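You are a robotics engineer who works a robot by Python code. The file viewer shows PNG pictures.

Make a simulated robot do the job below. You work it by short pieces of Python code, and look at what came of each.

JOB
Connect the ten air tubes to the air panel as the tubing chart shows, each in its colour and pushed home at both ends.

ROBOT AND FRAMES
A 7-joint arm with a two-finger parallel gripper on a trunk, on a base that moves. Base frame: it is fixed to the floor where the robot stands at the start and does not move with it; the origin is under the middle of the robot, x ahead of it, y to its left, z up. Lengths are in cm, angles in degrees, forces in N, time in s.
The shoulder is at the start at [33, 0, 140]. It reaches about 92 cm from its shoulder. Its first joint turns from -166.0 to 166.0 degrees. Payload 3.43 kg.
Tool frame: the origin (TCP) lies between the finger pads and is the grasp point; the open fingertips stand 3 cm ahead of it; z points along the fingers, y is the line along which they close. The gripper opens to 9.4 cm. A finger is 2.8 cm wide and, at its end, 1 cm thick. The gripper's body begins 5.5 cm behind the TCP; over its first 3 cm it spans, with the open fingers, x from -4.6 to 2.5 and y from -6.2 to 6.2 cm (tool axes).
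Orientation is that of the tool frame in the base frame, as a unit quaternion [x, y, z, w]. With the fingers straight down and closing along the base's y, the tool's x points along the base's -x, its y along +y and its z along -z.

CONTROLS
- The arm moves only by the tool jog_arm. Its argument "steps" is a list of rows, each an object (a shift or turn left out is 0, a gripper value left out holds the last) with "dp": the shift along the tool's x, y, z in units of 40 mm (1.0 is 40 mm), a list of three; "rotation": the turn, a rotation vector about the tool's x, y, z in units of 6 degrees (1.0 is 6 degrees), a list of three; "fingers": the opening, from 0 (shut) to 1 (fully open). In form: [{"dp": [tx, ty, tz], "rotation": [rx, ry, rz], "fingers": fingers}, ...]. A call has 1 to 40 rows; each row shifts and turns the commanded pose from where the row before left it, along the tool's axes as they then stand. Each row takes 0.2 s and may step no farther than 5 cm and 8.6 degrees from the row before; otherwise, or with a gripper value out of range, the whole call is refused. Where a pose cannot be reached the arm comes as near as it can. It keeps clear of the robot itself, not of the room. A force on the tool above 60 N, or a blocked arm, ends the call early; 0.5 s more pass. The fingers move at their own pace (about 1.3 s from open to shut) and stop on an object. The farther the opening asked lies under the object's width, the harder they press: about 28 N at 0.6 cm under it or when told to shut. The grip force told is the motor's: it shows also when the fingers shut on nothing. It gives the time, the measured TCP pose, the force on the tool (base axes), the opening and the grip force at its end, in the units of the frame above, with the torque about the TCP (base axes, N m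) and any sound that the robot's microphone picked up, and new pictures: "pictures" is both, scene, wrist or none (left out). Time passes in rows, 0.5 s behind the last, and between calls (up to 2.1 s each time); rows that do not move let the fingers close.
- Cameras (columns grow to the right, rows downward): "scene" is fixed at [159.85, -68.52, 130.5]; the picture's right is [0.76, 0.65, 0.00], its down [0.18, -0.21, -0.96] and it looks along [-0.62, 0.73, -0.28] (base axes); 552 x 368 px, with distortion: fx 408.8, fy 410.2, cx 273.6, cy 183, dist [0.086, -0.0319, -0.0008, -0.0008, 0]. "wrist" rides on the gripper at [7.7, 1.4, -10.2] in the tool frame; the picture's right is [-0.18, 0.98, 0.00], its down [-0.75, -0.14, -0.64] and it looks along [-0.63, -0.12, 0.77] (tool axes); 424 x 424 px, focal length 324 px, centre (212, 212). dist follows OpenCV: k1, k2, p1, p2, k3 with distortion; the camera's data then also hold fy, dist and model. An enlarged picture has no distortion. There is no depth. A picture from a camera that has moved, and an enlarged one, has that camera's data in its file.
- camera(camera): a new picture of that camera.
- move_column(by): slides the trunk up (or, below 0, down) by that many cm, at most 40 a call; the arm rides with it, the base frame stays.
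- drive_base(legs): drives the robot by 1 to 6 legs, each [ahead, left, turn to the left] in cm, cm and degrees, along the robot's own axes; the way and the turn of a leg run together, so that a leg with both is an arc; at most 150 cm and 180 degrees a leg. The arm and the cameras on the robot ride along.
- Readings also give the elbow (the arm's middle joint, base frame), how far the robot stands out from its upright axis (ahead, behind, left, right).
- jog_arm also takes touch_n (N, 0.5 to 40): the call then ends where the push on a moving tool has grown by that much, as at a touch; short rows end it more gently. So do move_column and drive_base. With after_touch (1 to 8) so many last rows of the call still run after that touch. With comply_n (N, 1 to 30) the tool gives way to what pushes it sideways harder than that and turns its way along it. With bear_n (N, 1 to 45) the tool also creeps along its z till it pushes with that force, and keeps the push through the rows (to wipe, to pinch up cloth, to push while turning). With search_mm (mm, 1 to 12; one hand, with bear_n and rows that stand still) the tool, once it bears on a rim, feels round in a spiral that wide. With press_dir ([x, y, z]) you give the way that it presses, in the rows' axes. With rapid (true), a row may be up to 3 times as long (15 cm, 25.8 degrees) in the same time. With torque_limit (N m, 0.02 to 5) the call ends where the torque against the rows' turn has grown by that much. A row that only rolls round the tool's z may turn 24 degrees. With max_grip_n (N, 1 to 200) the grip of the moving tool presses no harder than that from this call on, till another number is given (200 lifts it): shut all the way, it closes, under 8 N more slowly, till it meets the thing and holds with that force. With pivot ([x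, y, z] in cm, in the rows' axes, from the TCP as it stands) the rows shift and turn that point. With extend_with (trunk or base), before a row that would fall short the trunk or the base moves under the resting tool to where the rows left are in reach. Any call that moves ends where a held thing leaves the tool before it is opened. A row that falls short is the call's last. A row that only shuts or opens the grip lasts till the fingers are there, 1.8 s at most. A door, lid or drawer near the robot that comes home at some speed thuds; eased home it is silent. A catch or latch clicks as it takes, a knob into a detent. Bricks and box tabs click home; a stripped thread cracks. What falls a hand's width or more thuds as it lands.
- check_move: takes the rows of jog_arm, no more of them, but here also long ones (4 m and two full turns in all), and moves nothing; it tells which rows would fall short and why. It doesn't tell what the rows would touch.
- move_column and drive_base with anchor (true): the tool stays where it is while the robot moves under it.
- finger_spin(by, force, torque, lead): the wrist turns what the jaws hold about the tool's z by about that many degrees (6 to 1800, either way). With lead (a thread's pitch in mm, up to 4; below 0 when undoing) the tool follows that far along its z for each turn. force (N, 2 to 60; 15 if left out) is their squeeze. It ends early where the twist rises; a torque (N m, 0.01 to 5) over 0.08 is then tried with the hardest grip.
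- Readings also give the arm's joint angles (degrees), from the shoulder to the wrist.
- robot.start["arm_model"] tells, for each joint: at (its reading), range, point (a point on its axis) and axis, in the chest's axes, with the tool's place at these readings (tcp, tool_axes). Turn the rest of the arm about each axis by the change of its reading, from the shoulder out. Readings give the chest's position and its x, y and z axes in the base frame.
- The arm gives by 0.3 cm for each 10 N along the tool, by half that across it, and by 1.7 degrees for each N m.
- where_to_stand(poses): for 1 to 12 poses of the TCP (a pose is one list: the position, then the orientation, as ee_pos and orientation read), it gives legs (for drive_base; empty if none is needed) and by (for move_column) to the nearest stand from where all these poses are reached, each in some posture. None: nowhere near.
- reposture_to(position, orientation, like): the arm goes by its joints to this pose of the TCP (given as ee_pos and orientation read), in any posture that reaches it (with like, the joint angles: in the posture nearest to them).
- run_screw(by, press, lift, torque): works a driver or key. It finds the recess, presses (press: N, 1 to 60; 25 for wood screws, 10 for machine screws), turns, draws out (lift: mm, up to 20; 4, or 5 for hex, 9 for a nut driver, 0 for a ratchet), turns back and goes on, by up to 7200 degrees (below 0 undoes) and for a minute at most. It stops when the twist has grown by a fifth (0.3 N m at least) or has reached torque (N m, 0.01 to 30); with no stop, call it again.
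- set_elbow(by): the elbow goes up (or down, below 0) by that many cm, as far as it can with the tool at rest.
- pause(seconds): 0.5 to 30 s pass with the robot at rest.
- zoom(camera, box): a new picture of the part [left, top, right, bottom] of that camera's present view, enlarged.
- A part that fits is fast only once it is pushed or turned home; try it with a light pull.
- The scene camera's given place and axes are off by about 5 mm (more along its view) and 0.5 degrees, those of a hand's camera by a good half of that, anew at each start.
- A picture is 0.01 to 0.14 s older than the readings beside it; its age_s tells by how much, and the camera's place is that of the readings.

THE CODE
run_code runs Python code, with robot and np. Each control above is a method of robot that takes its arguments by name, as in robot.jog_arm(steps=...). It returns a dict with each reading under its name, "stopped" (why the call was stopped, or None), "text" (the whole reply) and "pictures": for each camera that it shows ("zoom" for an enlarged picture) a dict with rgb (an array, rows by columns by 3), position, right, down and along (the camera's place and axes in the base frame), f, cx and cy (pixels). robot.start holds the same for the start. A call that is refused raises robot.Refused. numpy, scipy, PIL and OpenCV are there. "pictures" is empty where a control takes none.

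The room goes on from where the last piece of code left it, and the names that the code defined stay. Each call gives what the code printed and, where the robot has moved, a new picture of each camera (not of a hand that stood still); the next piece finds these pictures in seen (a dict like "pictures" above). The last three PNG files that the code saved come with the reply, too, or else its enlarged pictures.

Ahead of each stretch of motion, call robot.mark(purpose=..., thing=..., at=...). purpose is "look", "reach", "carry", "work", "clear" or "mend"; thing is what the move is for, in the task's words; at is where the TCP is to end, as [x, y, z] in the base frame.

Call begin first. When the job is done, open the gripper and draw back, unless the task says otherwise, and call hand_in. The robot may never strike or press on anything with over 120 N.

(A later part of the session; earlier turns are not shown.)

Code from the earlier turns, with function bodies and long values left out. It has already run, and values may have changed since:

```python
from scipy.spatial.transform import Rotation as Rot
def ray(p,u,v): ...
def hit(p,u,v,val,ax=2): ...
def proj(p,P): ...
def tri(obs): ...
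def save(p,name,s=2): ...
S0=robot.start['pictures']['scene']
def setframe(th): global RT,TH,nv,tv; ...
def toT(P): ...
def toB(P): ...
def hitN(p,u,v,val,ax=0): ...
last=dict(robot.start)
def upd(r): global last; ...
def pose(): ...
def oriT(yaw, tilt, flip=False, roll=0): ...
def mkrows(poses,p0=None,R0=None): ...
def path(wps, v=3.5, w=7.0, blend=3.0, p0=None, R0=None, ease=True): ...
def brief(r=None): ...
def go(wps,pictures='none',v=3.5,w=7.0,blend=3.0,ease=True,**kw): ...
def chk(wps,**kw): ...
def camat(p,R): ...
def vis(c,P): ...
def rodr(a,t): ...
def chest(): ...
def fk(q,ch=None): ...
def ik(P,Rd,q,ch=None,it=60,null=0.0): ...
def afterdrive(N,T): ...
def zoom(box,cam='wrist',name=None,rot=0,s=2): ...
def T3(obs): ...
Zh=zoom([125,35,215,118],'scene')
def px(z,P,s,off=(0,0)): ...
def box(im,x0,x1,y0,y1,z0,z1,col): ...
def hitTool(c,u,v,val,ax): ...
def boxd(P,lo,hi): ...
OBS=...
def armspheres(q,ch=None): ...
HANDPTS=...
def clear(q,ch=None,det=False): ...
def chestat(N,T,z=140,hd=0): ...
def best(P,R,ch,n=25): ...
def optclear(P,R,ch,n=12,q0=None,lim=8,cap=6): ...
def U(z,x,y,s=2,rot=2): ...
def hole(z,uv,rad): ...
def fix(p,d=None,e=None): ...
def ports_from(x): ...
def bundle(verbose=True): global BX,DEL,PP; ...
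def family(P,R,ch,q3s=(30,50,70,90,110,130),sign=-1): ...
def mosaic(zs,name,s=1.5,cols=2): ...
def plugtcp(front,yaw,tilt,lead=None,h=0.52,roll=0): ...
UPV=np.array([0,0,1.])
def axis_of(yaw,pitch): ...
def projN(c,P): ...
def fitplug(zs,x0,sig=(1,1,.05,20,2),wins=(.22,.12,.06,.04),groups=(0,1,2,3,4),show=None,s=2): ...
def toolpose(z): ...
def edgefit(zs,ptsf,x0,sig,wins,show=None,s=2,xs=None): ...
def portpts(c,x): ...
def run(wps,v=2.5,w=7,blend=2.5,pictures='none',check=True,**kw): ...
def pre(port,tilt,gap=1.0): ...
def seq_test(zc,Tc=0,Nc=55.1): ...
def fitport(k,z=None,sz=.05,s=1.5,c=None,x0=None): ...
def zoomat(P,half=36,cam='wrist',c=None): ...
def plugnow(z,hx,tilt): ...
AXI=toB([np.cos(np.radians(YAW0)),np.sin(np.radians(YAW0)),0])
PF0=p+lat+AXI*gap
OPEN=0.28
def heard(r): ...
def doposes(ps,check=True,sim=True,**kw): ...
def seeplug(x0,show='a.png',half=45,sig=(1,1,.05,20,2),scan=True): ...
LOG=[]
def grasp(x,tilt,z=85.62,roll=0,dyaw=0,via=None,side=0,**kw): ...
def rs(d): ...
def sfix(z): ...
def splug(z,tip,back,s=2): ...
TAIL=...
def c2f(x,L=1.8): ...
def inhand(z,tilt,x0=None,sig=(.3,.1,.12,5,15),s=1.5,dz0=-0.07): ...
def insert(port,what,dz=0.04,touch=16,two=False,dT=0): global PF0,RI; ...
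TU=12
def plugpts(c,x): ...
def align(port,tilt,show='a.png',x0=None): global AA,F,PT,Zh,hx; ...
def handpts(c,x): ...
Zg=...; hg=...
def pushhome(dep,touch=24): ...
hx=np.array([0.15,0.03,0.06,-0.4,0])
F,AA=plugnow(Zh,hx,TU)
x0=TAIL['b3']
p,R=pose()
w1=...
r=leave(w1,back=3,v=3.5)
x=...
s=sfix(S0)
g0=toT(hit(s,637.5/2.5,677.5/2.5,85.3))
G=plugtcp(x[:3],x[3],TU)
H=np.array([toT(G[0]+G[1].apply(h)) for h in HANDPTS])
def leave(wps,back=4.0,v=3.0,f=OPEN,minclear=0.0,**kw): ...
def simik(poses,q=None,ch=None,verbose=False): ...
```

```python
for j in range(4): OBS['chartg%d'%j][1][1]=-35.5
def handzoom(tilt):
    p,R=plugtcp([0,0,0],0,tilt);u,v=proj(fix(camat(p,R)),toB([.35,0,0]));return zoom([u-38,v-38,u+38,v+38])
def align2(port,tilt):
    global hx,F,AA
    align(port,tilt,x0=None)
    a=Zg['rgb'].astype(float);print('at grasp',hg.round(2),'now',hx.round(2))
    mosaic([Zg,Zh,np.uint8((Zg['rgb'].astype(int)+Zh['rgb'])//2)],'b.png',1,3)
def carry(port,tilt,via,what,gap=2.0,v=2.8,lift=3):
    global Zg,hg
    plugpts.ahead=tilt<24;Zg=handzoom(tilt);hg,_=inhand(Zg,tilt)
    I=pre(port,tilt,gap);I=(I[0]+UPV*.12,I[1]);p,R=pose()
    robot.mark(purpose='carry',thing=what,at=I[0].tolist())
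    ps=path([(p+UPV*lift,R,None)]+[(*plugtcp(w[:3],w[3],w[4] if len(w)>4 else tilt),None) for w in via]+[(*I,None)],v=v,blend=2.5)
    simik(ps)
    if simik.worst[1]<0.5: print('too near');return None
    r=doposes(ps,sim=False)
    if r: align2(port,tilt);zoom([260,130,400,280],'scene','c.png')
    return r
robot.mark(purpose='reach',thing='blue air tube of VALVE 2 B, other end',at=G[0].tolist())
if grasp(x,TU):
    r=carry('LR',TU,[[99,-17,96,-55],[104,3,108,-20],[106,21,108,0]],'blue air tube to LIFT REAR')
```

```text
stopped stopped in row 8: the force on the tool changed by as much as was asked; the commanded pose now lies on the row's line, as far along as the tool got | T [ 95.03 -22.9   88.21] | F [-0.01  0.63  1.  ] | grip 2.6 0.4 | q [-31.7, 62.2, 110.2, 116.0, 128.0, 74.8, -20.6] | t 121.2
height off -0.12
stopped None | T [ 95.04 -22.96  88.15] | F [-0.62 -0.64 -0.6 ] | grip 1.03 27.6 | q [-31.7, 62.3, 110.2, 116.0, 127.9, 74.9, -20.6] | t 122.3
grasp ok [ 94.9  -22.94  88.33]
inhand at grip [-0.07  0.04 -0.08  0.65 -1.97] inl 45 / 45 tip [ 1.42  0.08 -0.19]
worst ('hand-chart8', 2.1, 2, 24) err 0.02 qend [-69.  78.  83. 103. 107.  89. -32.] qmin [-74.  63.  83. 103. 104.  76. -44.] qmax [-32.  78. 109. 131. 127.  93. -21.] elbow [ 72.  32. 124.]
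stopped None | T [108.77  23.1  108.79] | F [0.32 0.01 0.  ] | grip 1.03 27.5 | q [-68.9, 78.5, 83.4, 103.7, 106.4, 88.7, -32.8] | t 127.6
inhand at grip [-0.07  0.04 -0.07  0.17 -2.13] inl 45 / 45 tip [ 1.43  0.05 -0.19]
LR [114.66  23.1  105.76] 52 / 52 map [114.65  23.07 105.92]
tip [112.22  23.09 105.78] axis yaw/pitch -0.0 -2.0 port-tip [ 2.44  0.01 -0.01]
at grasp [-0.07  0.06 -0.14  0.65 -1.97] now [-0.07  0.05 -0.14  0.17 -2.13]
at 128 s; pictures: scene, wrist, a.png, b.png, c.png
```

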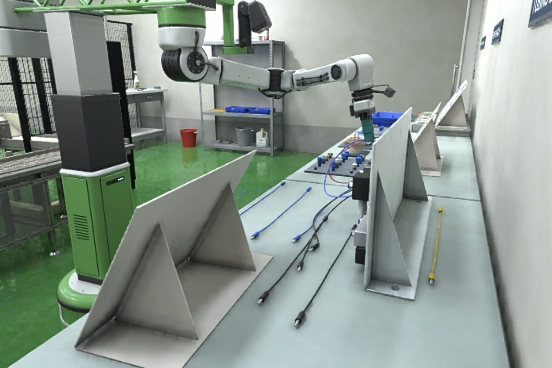

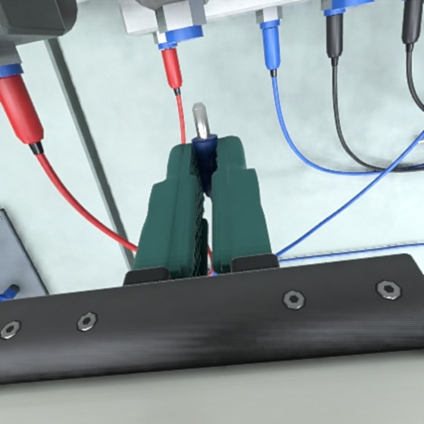

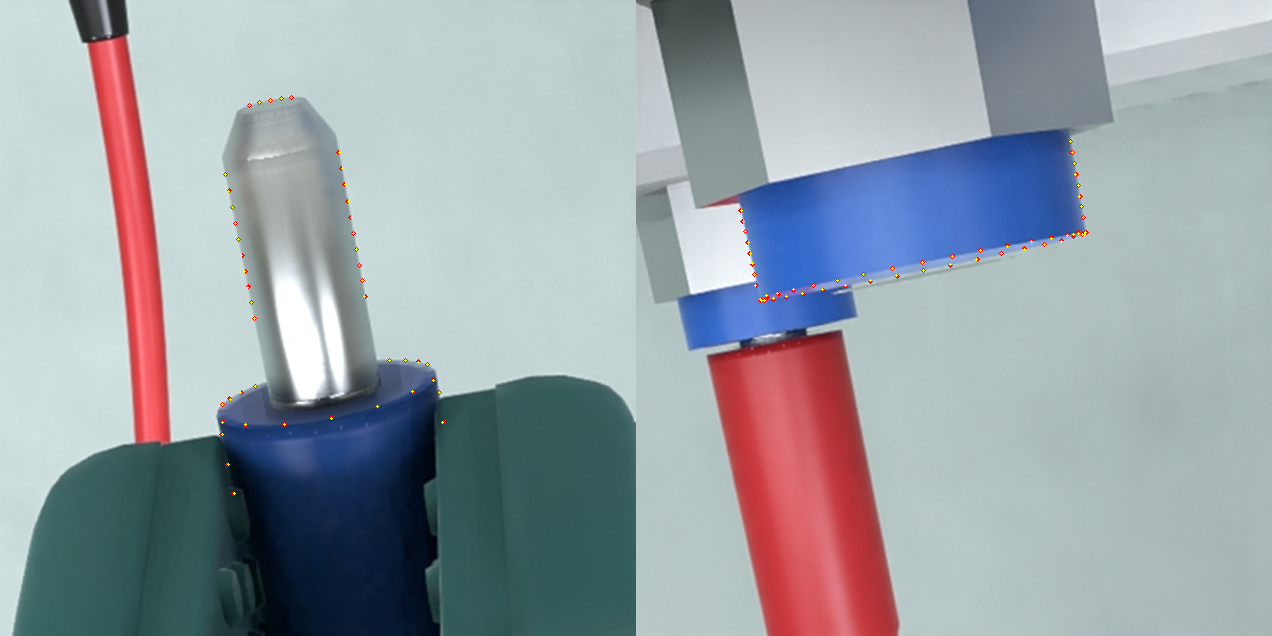

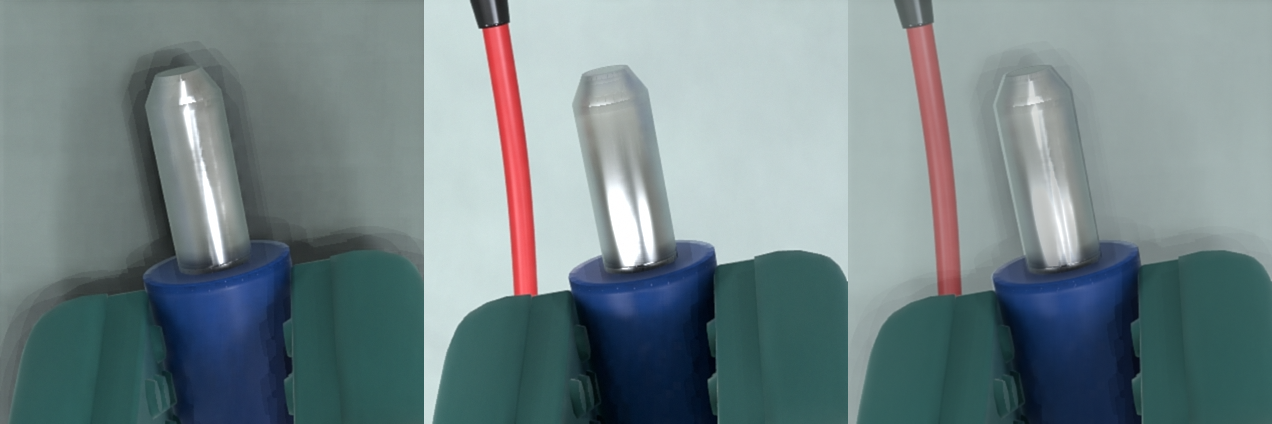

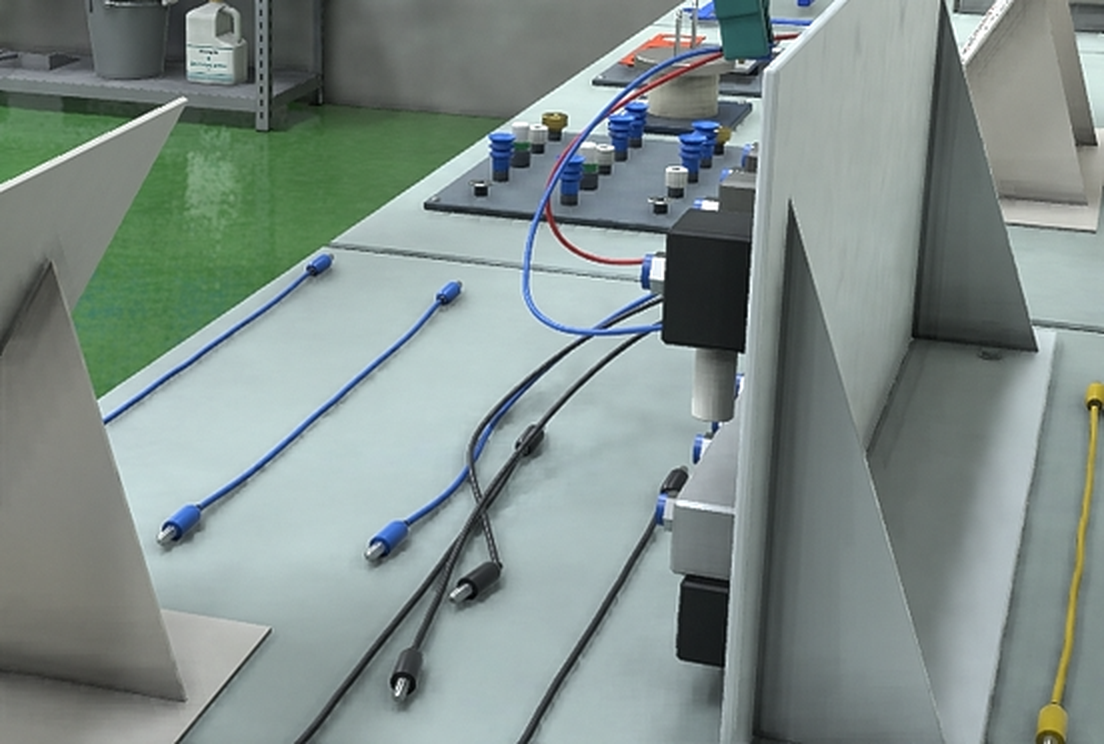

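```python
mosaic([zoomat(toB(PP[k]),25) for k in('P','1A','1B','2A')],'b.png',1.2)
def geo(tilt):
    global hx,F,AA,PT
    hx=np.array([hx[0],hx[1],0.05+hx[2]-hg[2] if abs(hx[4]-hg[4])>2.5 else 0.05,hx[3],hx[4]-hg[4] if abs(hx[4]-hg[4])>2.5 else 0]);F,AA=plugnow(Zh,hx,tilt)
    PT=np.array([PT[0],PT[1],(PT[2]+.2+106.06)/2]);print('port-tip',PT-F-1.5*AA)
geo(TU)
ok=insert('LR','blue air tube into LIFT REAR',dz=0.0,touch=22)
zoom([150,70,270,190],name='a.png')
ZS=zoom([265,205,345,285],'scene','c.png')
```

```text
port-tip [ 2.44  0.01 -0.01]
stopped None | T [112.73  23.13 108.66] | F [-13.96  -0.78  -2.2 ] | grip 1.03 27.8 | q [-62.4, 80.0, 83.0, 93.4, 105.2, 87.7, -29.5] | t 130.7
LR ['heard: snap'] depth 1.52 [ 1.52  0.02 -0.12] M [-0.12, 0.36, -0.02]
at 131 s; pictures: scene, wrist, b.png, a.png, c.png
```

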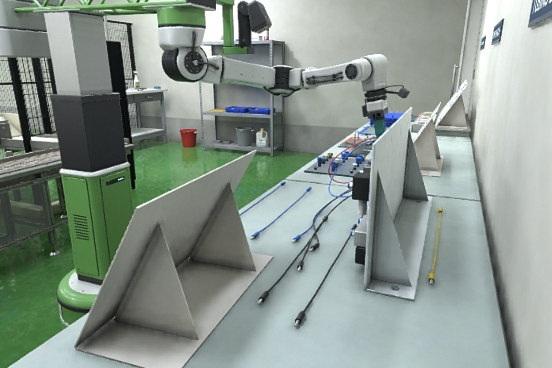

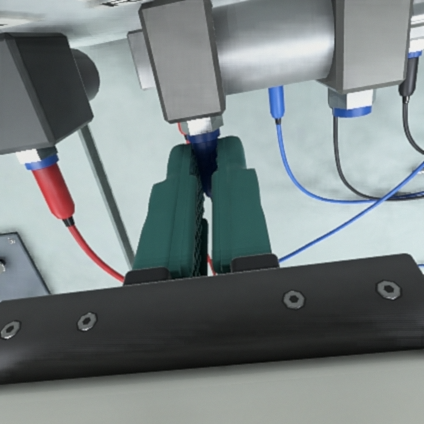

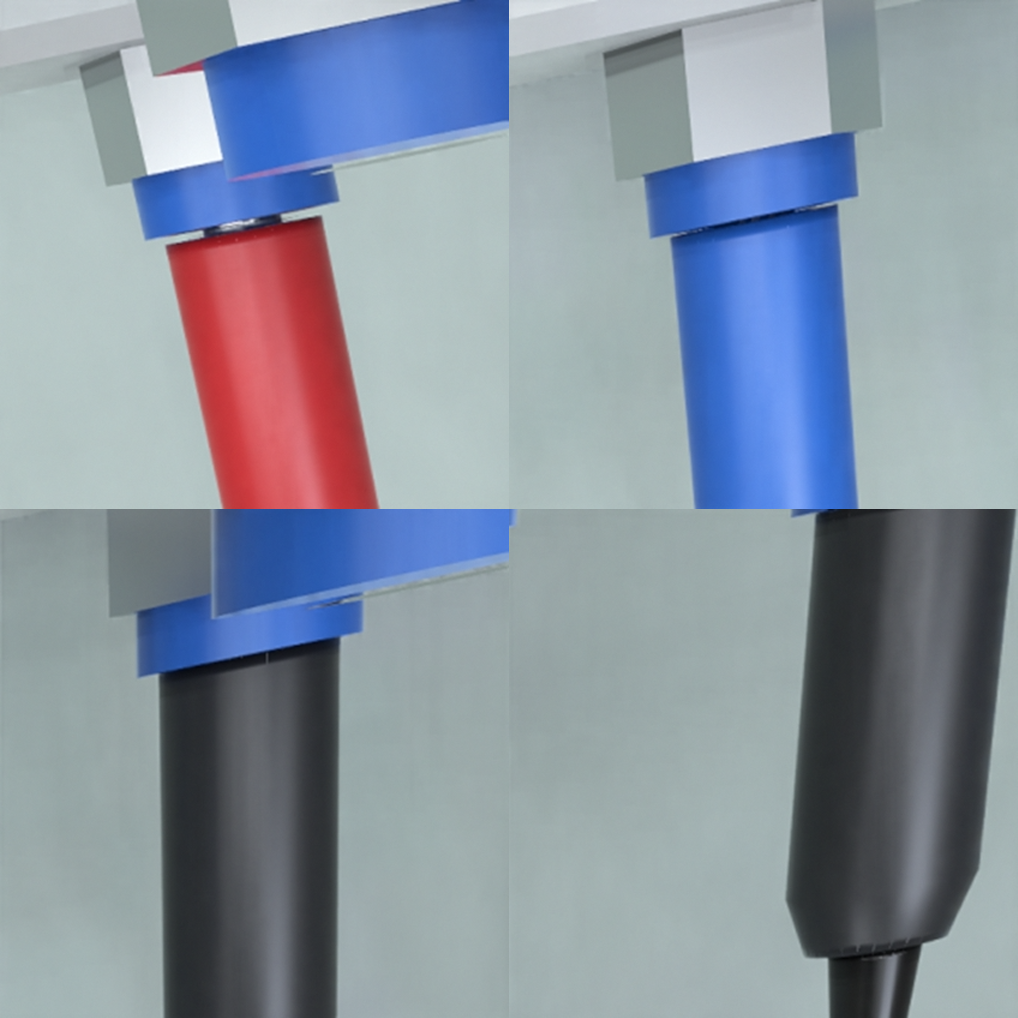

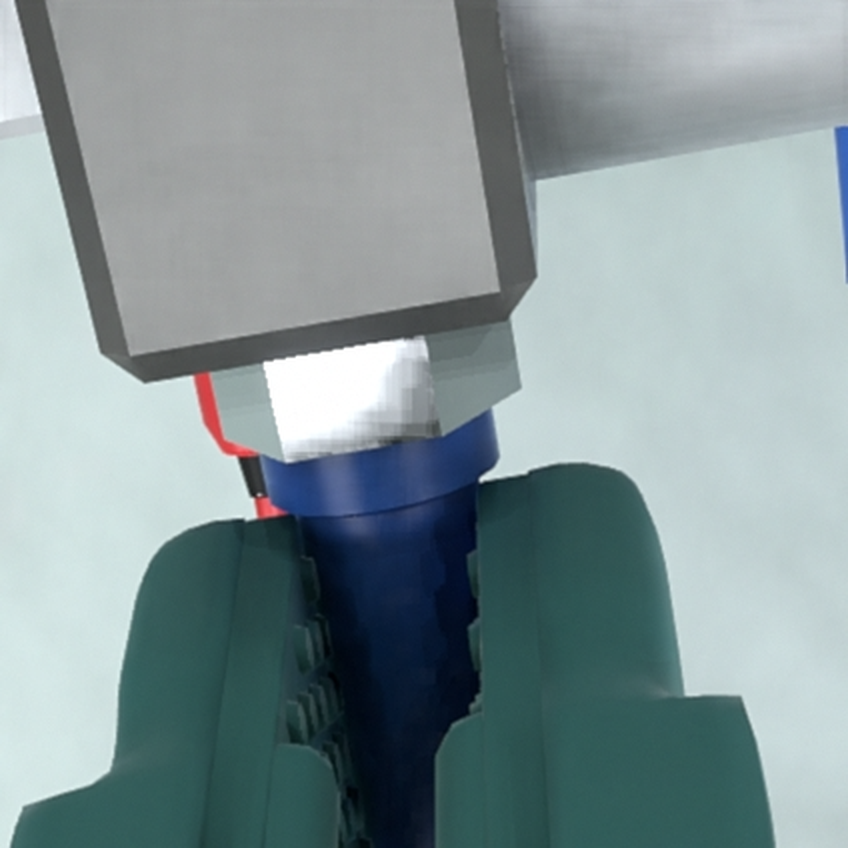

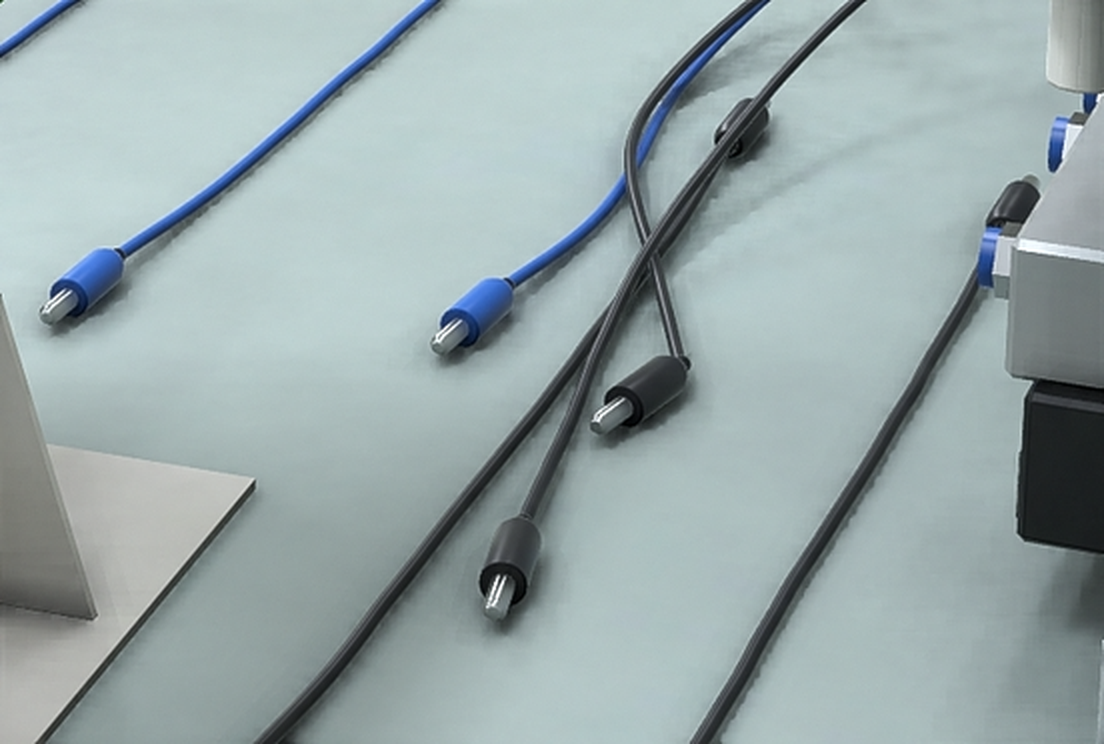

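```python
x0=TAIL['k3']+[.35,-.1,0,0,0];G=plugtcp(x0[:3],x0[3],TU);p,R=pose()
w1=[(toB([105,2,112]),oriT(-30,TU,True),.24),(G[0]+UPV*12+toB([0,5,0]),oriT(x0[3]+5,TU,True),.24),(G[0]+UPV*4,G[1],.24)]
robot.mark(purpose='reach',thing='black air tube of VALVE 2 A, other end',at=G[0].tolist())
r=leave(w1,back=3,v=3.5,f=.24,minclear=1)
if r: x=seeplug(x0,sig=(1,1,.3,20,4),half=50)
```

```text
worst ('arm-chart8', -0.9, 16, 17) err 0.01 qend [-15.  68.  97.  95. 113.  73.  -3.] qmin [-63.  68.  81.  95. 101.  73. -33.] qmax [-15.  81.  97. 122. 113.  92.  -3.] elbow [ 89.   5. 117.]
too near
at 131 s; pictures: none, as the robot has not moved
```

```python
def armspheres(q,ch=None):
    p,R,pts,axs=fk(q,ch)
    W7=pts[5];W5=pts[4]+axs[4]*((W7-pts[4])@axs[4])
    S=[]
    for a,b,r,n in [(pts[1],pts[3],6,6),(pts[3],W5,4.6,12),(W5,W7,4.7,2),(W7,p-R[:,2]*14,4.4,3)]:
        for t in np.linspace(0,1,n): S.append(np.r_[RT@(a+(b-a)*t),r])
    return np.array(S),p,R
for tl in (12,20,25,30):
    G=plugtcp(x0[:3],x0[3],tl)
    w1=[(toB([105,2,112]),oriT(-30,tl,True),.24),(G[0]+UPV*12+toB([1,5,0]),oriT(x0[3]+5,tl,True),.24),(G[0]+UPV*4,G[1],.24),(G[0],G[1],.24)]
    q=simik(path(w1,v=2));S,_,_=armspheres(q);print(tl,S[17],S[19])
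```

```text
worst ('arm-chart8', -0.4, 32, 35) err 0.02 qend [-15.  65. 100.  91. 115.  70.  -2.] qmin [-63.  65.  83.  91. 101.  70. -33.] qmax [-15.  80. 100. 122. 115.  91.  -2.] elbow [ 88.   5. 115.]
12 [ 97.16 -26.67 108.35   4.6 ] [103.53 -25.59 108.38   4.7 ]
worst ('arm-chart8', 0.9, 33, 35) err 0.02 qend [-20.  63. 100.  95. 118.  64.  -0.] qmin [-64.  63.  83.  95. 105.  64. -33.] qmax [-20.  80. 100. 126. 118.  88.  -0.] elbow [ 87.   7. 113.]
20 [ 96.6  -23.84 107.67   4.6 ] [102.94 -22.59 107.66   4.7 ]
worst ('arm-chart8', 2.1, 32, 35) err 0.02 qend [-23.  61. 100.  96. 119.  59.   1.] qmin [-65.  61.  83.  95. 105.  59. -33.] qmax [-23.  80. 100. 128. 119.  87.   1.] elbow [ 86.   9. 112.]
25 [ 96.3  -22.3  107.07   4.6 ] [102.61 -20.9  106.99   4.7 ]
worst ('hand-panel', 3.3, 0, 35) err 0.02 qend [-25.  59. 100.  97. 120.  55.   3.] qmin [-67.  59.  83.  95. 105.  55. -32.] qmax [-25.  80. 100. 130. 120.  87.   3.] elbow [ 85.  10. 111.]
30 [ 96.02 -20.86 106.35   4.6 ] [102.29 -19.3  106.15   4.7 ]
at 131 s; pictures: none, as the robot has not moved
```

```python
tl=25;G=plugtcp(x0[:3],x0[3],tl)
w1=[(toB([105,2,112]),oriT(-30,18,True),.24),(G[0]+UPV*12+toB([1.5,5,0]),oriT(x0[3]+5,tl,True),.24),(G[0]+UPV*4,G[1],.24)]
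robot.mark(purpose='reach',thing='black air tube of VALVE 2 A, other end',at=G[0].tolist())
r=leave(w1,back=3,v=3.5,f=.24,minclear=1)
plugpts.ahead=False
if r: x=seeplug(x0,sig=(1,1,.3,20,4),half=50)
```

```text
worst ('arm-chart8', 2.2, 16, 17) err 0.01 qend [-23.  64.  97. 100. 117.  63.  -0.] qmin [-64.  64.  81. 100. 104.  63. -33.] qmax [-23.  80.  97. 125. 117.  89.  -0.] elbow [ 87.  10. 114.]
stopped None | T [104.04 -29.48  92.75] | F [ 0.13 -0.25  0.4 ] | grip 2.33 0.0 | q [-23.2, 63.4, 96.9, 100.8, 117.6, 64.2, -0.7] | t 136.1
plug [104.53 -31.82  84.97 -79.4   -1.14] 65 / 75
at 136 s; pictures: scene, wrist, a.png
```

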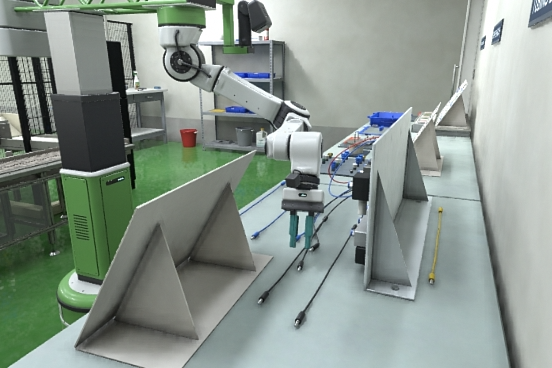

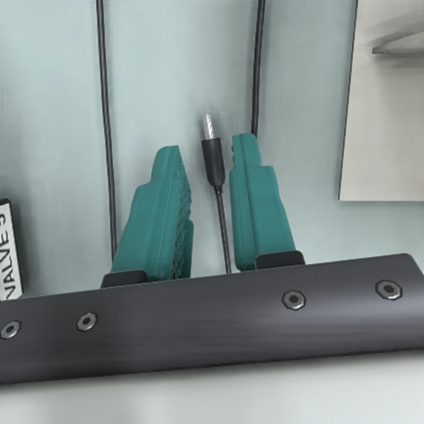

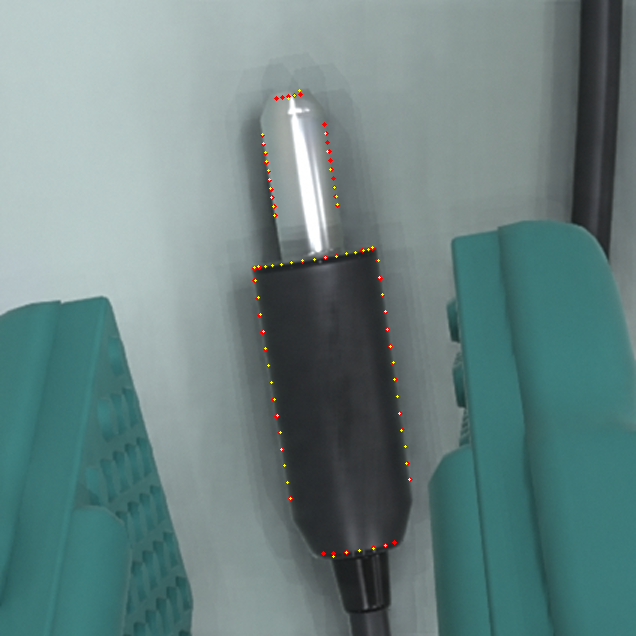

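```python
robot.mark(purpose='reach',thing='black air tube of VALVE 2 A, other end',at=G[0].tolist())
x[2]=85.62
if grasp(x,tl,side=-0.26):
    r=carry('LF',tl,[[105,-24,96,-65],[104,-3,109,-25],[106,14.5,109,0]],'black air tube to LIFT FRONT',gap=1.5)
```

```text
stopped stopped in row 7: the force on the tool changed by as much as was asked; the commanded pose now lies on the row's line, as far along as the tool got | T [104.2  -29.27  88.6 ] | F [ 0.39 -0.44  1.  ] | grip 2.33 0.1 | q [-23.0, 60.5, 99.1, 96.4, 119.2, 60.2, 2.8] | t 138.7
height off 0.19
stopped None | T [104.22 -29.26  88.63] | F [-0.33 -0.73  0.2 ] | grip 1.02 28.2 | q [-23.1, 60.5, 99.1, 96.3, 119.1, 60.2, 2.9] | t 139.8
grasp ok [104.31 -29.2   88.41]
inhand at grip [-0.01  0.01 -0.22  0.36 -3.14] inl 43 / 44 tip [ 1.48  0.03 -0.4 ]
worst ('arm-chart8', 2.3, 0, 24) err 0.02 qend [-70.  70.  84. 116. 122.  86. -42.] qmin [-74.  61.  83.  98. 118.  61. -48.] qmax [-23.  71.  99. 136. 122.  91.   2.] elbow [ 71.  31. 119.]
stopped None | T [108.97  16.77 108.6 ] | F [0.77 0.81 0.3 ] | grip 1.02 26.8 | q [-70.2, 69.6, 83.9, 116.4, 122.9, 85.2, -41.8] | t 145.2
inhand at grip [ 0.08  0.   -0.09 -0.25 -2.99] inl 44 / 44 tip [ 1.57 -0.01 -0.26]
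LF [114.82  16.67 105.79] 52 / 52 map [114.62  16.67 105.92]
tip [113.14  16.68 105.52] axis yaw/pitch -0.4 -2.8 port-tip [ 1.68 -0.01  0.27]
at grasp [-0.01  0.02 -0.32  0.36 -3.14] now [ 0.07 -0.01 -0.18 -0.25 -2.99]
at 145 s; pictures: scene, wrist, a.png, b.png, c.png
```

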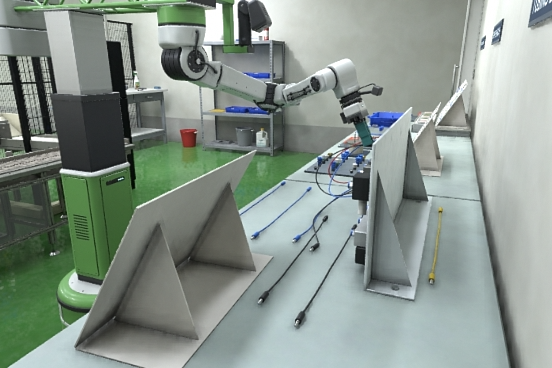

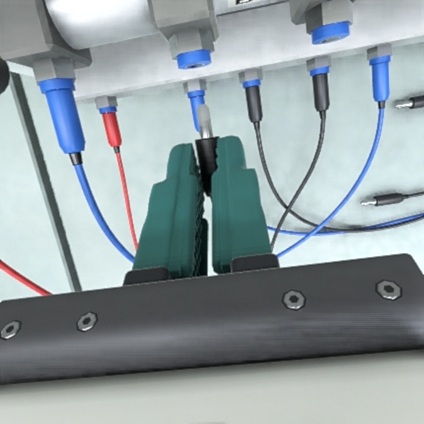

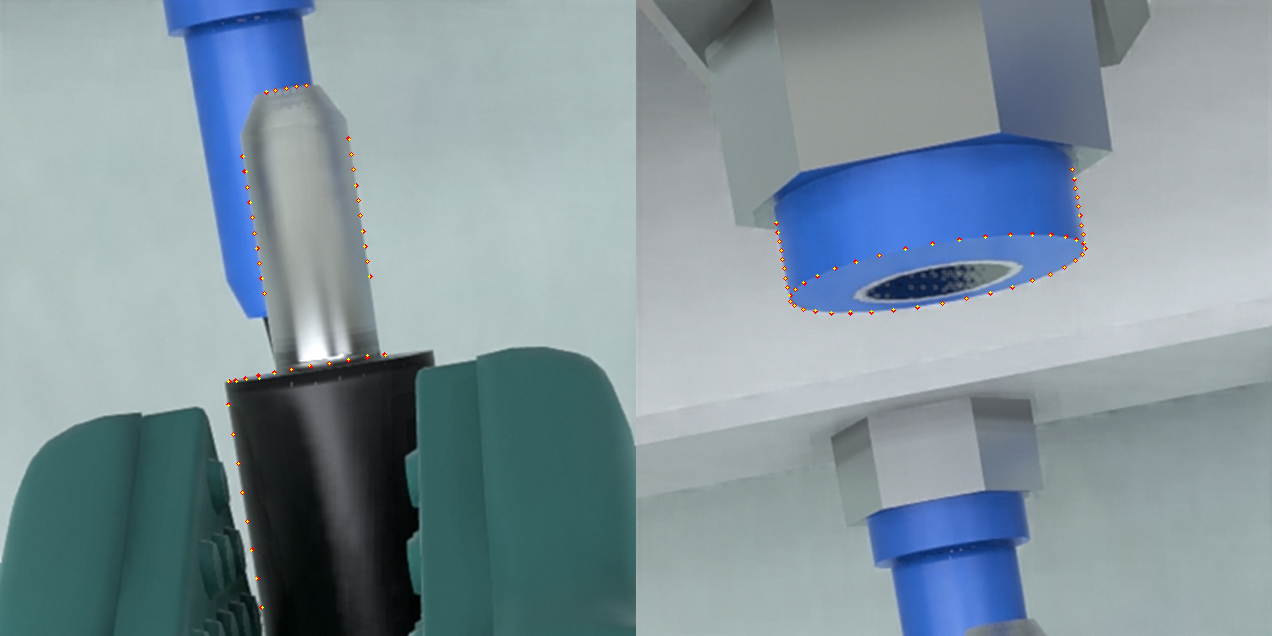

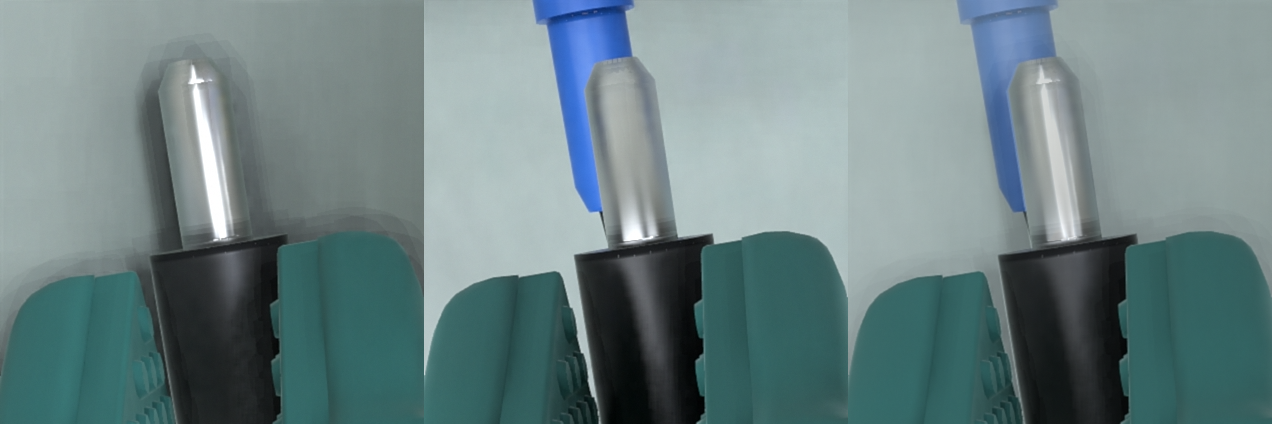

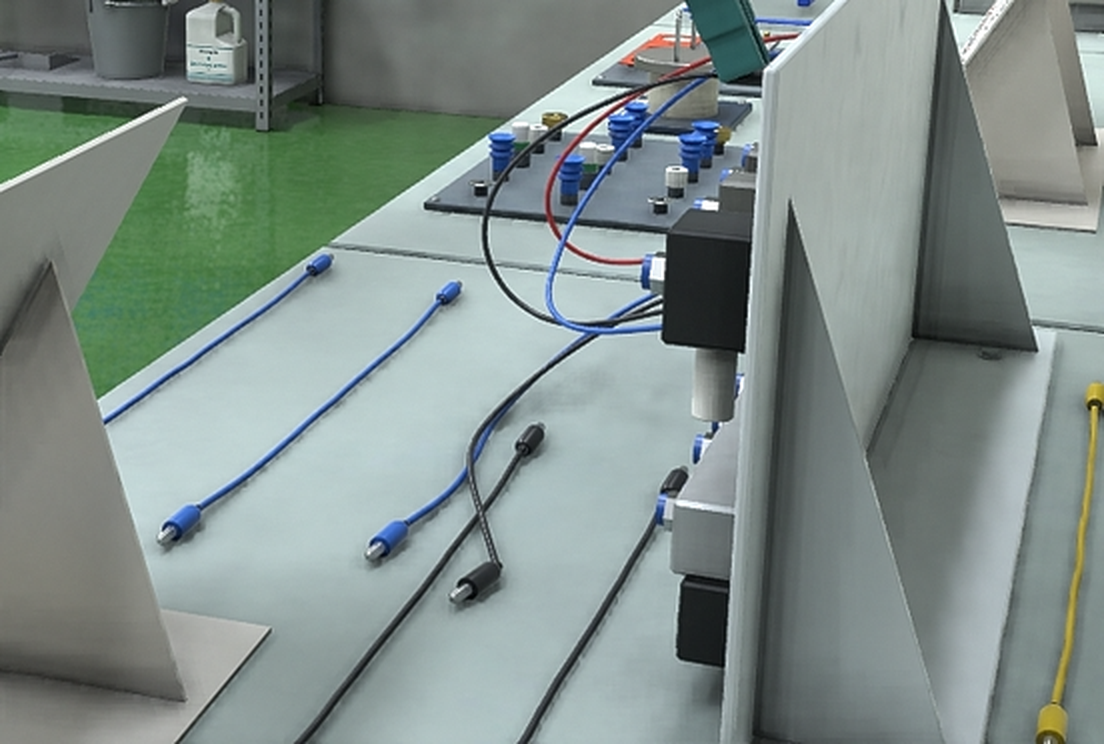

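```python
def insert(port,what,dz=0.04,touch=24,two=False,dT=0,lev=4.0,end=2.05):
    global PF0,RI
    p,R=pose();tip=toB(F+1.5*AA);a=toB(AA);ax=np.cross(a,AXI);ang=np.degrees(np.arcsin(np.linalg.norm(ax)))
    rv=ax/np.linalg.norm(ax)*ang*(1 if ang>lev else 0);M=Rot.from_rotvec(rv,degrees=True);RI=M*R
    tgt=toB(PT+[0,dT,dz]);gap=(tgt-tip)@AXI
    PF0=tgt+M.apply(p-tip)
    robot.mark(purpose='work',thing=what,at=(PF0+AXI*1.5).tolist())
    ps=[]
    n=int(np.ceil(np.linalg.norm(rv)/3.5))
    for i in range(1,n+1):
        t=i/n;Mi=Rot.from_rotvec(rv*t,degrees=True);ps.append((tip*(1-t)+(tgt-AXI*min(gap,0.7))*t+Mi.apply(p-tip),Mi*R,None))
    ds=[s for s in (-1.3,-0.8,-0.4) if s>(-gap+.1 if n==0 else -.6)]+[-0.15,0.05,0.25,0.5]
    d2=[0.8,1.1,1.4,1.65,1.87,end]
    ps+=[(PF0+AXI*s,RI,None) for s in (ds+[.72] if two else ds+d2)]
    c=robot.check_move(steps=mkrows(ps))
    if 'every row' not in c['text']: print(c['text']);return None
    r=upd(robot.jog_arm(steps=mkrows(ps),touch_n=8 if two else touch));brief(r)
    dep=(pose()[0]-PF0)@AXI
    if two:
        print('first stage depth',round(dep,2),heard(r))
        if dep<0.3 or r['stopped']: return False
        p,_=pose();adj=UPV*np.clip((last['contact_force'][2]-.6)*.025,-.08,.08)
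        r=upd(robot.jog_arm(steps=mkrows([(p+adj+AXI*(s-.72),RI,None) for s in [1.0,1.3,1.6,1.85,end]],p,RI),touch_n=touch));brief(r)
    dep=(pose()[0]-PF0)@AXI;ok=any('snap' in h for h in heard(r))
    print(port,heard(r),'depth',round(dep,2),toT(pose()[0]-PF0),'M',last['moment']);LOG.append((port,ok,round(dep,2)))
    return ok
ok=insert('LF','black air tube into LIFT FRONT',dz=0.15,two=True)
zoom([150,70,270,190],name='a.png')
mosaic([zoomat(toB(PP[k]),25) for k in('LR','1B','2A','2B')],'b.png',1.2)
ZS=zoom([265,205,345,285],'scene','c.png')
```

```text
stopped None | T [111.26  16.77 109.04] | F [-2.8  -0.59  0.  ] | grip 1.02 27.3 | q [-66.9, 70.9, 82.7, 111.6, 121.7, 84.2, -40.5] | t 147.2
first stage depth 0.61 []
stopped None | T [112.2  16.9 109. ] | F [-17.37  -1.29  -0.7 ] | grip 1.02 27.6 | q [-65.1, 71.6, 82.3, 109.0, 120.5, 84.3, -39.8] | t 148.5
LF ['heard: snap'] depth 1.55 [ 1.55  0.13 -0.02] M [-0.18, 0.49, -0.02]
at 149 s; pictures: scene, wrist, a.png, b.png, c.png
```

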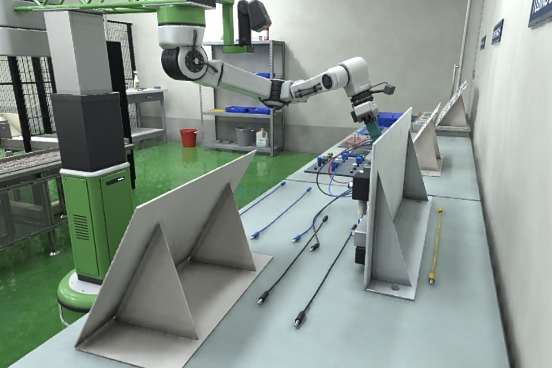

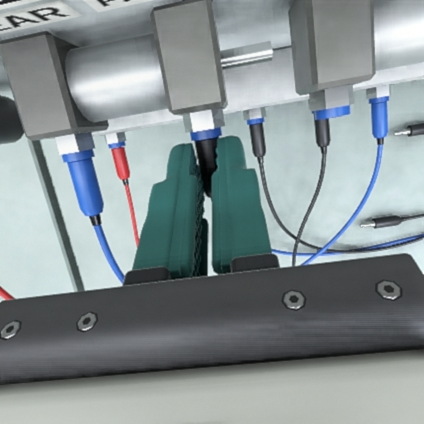

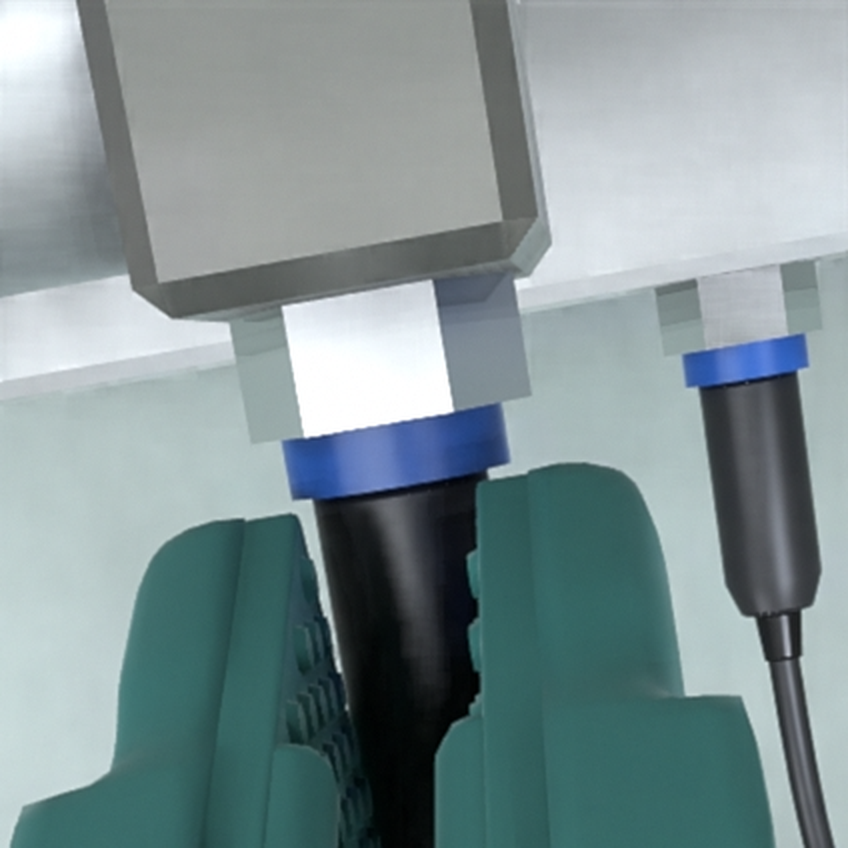

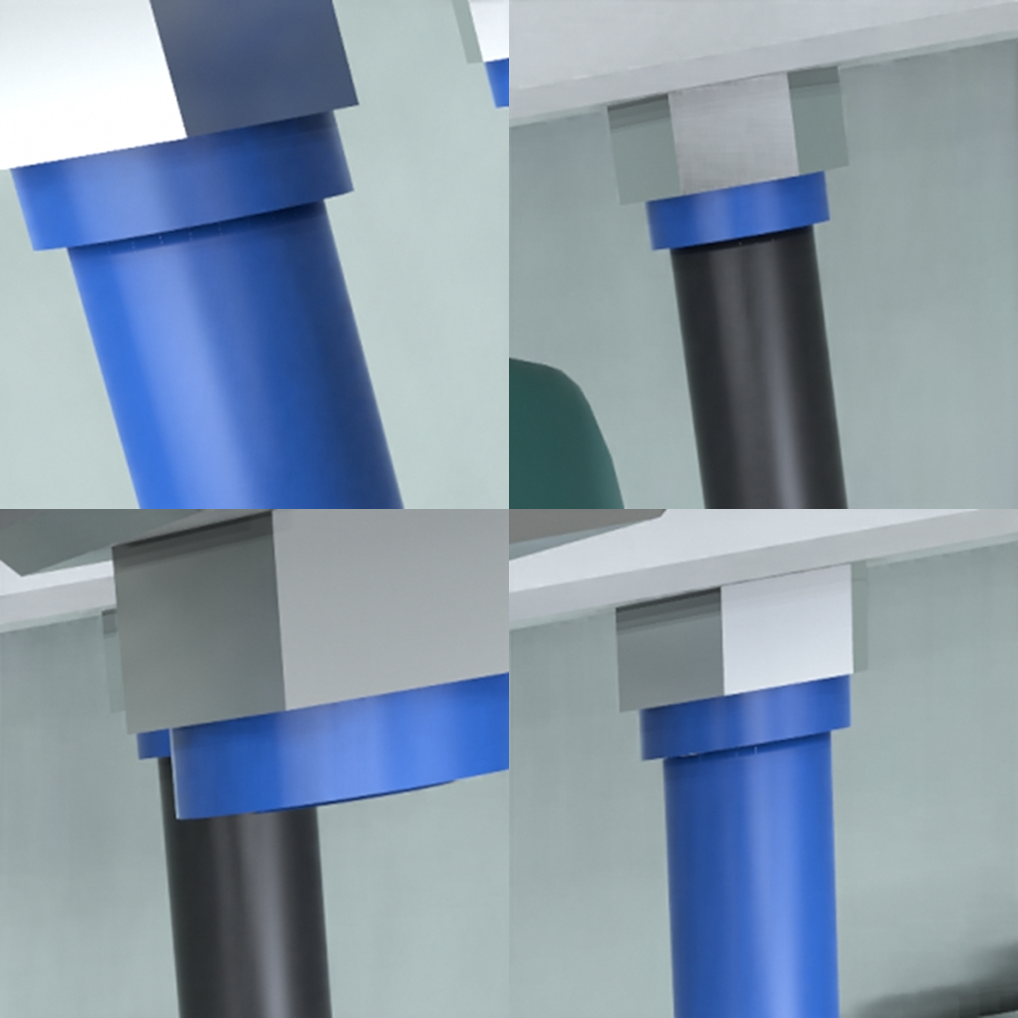

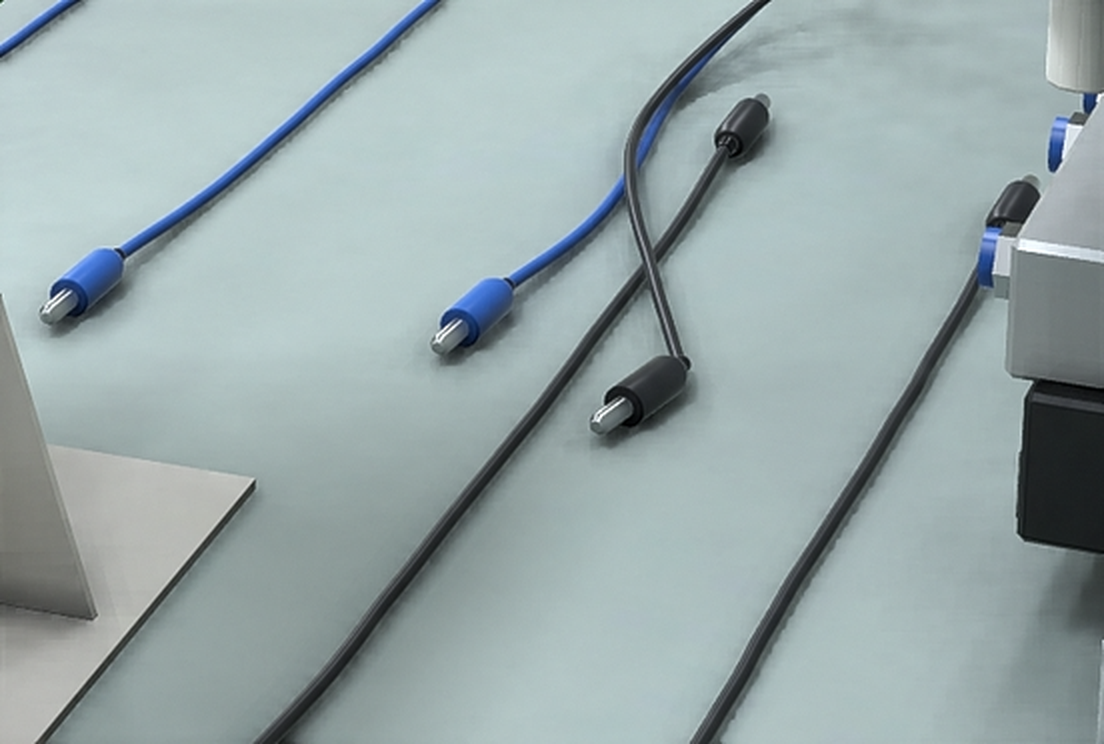

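```python
x0=TAIL['k2']+[.2,0,0,0,0];tl=12;G=plugtcp(x0[:3],x0[3],tl)
w1=[(toB([105,1,111]),oriT(-40,18,True),.26),(G[0]+UPV*11+toB([0,2,0]),oriT(x0[3]+8,tl,True),.26),(G[0]+UPV*4,G[1],.26)]
simik(path(w1+[(G[0],G[1],0)]))
robot.mark(purpose='reach',thing='black air tube of VALVE 1 B, other end',at=G[0].tolist())
r=leave(w1,back=3,v=3.5,f=.26,minclear=1.2)
plugpts.ahead=True
if r: x=seeplug(x0,sig=(1,1,.3,20,4),half=50)
```

```text
worst ('hand-cyl', 4.0, 16, 19) err 0.02 qend [-29.  65. 101.  96. 110.  73.  32.] qmin [-65.  65.  82.  96. 104.  73. -38.] qmax [-29.  75. 101. 124. 119.  88.  32.] elbow [ 86.  13. 115.]
worst ('hand-cyl', 4.0, 13, 15) err 0.01 qend [-30.  68.  98. 100. 107.  76.  30.] qmin [-64.  68.  81. 100. 104.  76. -31.] qmax [-30.  75.  98. 124. 111.  88.  30.] elbow [ 87.  14. 117.]
stopped None | T [104.71 -19.04  92.22] | F [0.37 0.51 0.1 ] | grip 2.49 0.0 | q [-29.4, 68.2, 97.7, 100.1, 106.5, 76.5, 30.1] | t 153.5
plug [ 104.12  -20.91   85.01 -101.58   -2.63] 72 / 75
at 153 s; pictures: scene, wrist, a.png
```

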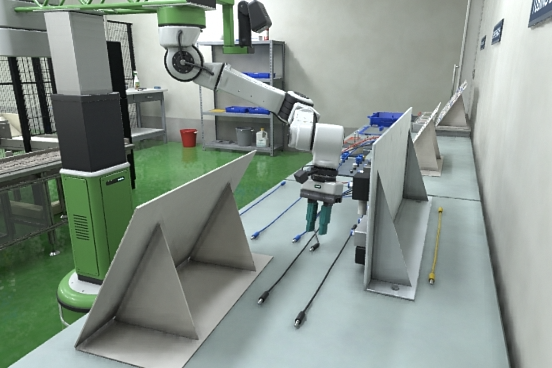

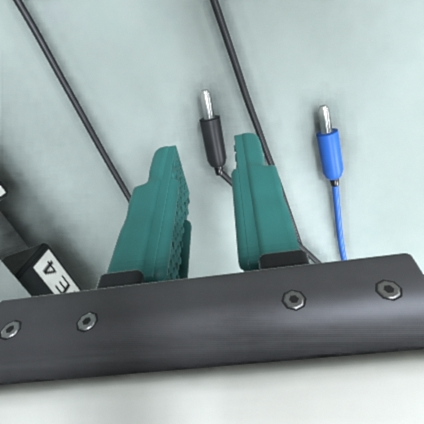

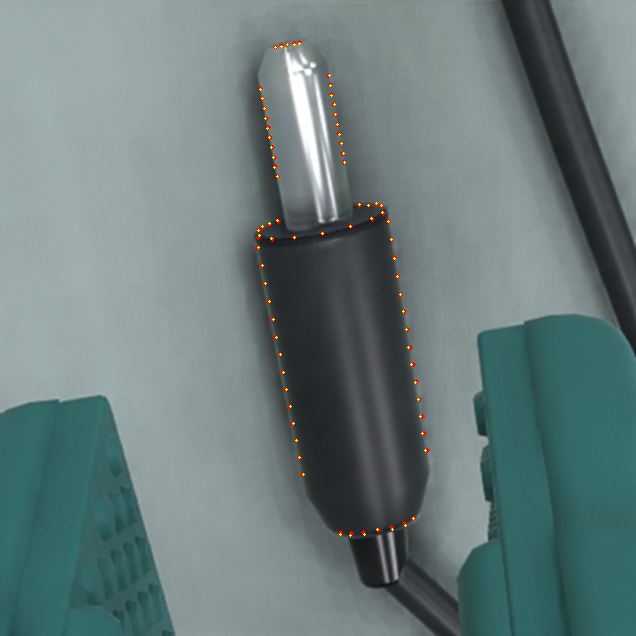

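```python
def ontable(x):
    o=toT(fix(camat(*pose()))['position']);y=np.array(x);y[:3]=o+(x[:3]-o)*(85.55-o[2])/(x[2]-o[2]);return y
x=ontable(x);print(x)
robot.mark(purpose='reach',thing='black air tube of VALVE 1 B, other end',at=G[0].tolist())
if grasp(x,tl,side=-0.1):
    r=carry('SF',tl,[[104,-16,97,-75],[105,-5,107,-25],[107.5,3.5,107.5,0]],'black air tube to STOPPER FRONT')
```

```text
[ 104.06  -21.01   85.55 -101.58   -2.63]
stopped stopped in row 9: the force on the tool changed by as much as was asked; the commanded pose now lies on the row's line, as far along as the tool got | T [104.63 -18.72  88.35] | F [-0.01  0.32  1.5 ] | grip 2.5 0.3 | q [-29.5, 65.2, 100.8, 97.1, 110.1, 72.8, 31.2] | t 156.6
height off 0.02
stopped None | T [104.47 -18.78  88.3 ] | F [ 0.31 -1.04  0.4 ] | grip 1.0 27.5 | q [-29.6, 65.2, 100.9, 97.3, 110.1, 72.8, 31.0] | t 157.8
grasp ok [104.61 -18.84  88.33]
inhand at grip [ 0.11  0.06 -0.17 -0.39  1.54] inl 45 / 45 tip [ 1.61  0.03 -0.08]
worst ('hand-cyl', 4.4, 0, 20) err 0.02 qend [-54.  74.  83. 114. 112.  96. -56.] qmin [-55.  66.  82.  99. 108.  74. -60.] qmax [-30.  74. 100. 126. 112.  99.  31.] elbow [ 79.  27. 121.]
stopped None | T [108.94   4.53 108.88] | F [ 0.09  0.29 -0.2 ] | grip 1.0 28.3 | q [-54.1, 76.6, 85.0, 114.6, 110.9, 93.6, -57.6] | t 162.1
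inhand at grip [ 0.18  0.03 -0.   -0.49  2.53] inl 45 / 45 tip [ 1.67 -0.    0.14]
SF [114.57   4.55 105.86] 52 / 52 map [114.55   4.49 105.92]
tip [112.67   4.45 106.14] axis yaw/pitch -0.7 2.9 port-tip [ 1.9   0.1  -0.29]
at grasp [ 0.11  0.04 -0.12 -0.39  1.54] now [ 0.18  0.01  0.08 -0.49  2.53]
at 163 s; pictures: scene, wrist, a.png, b.png, c.png
```

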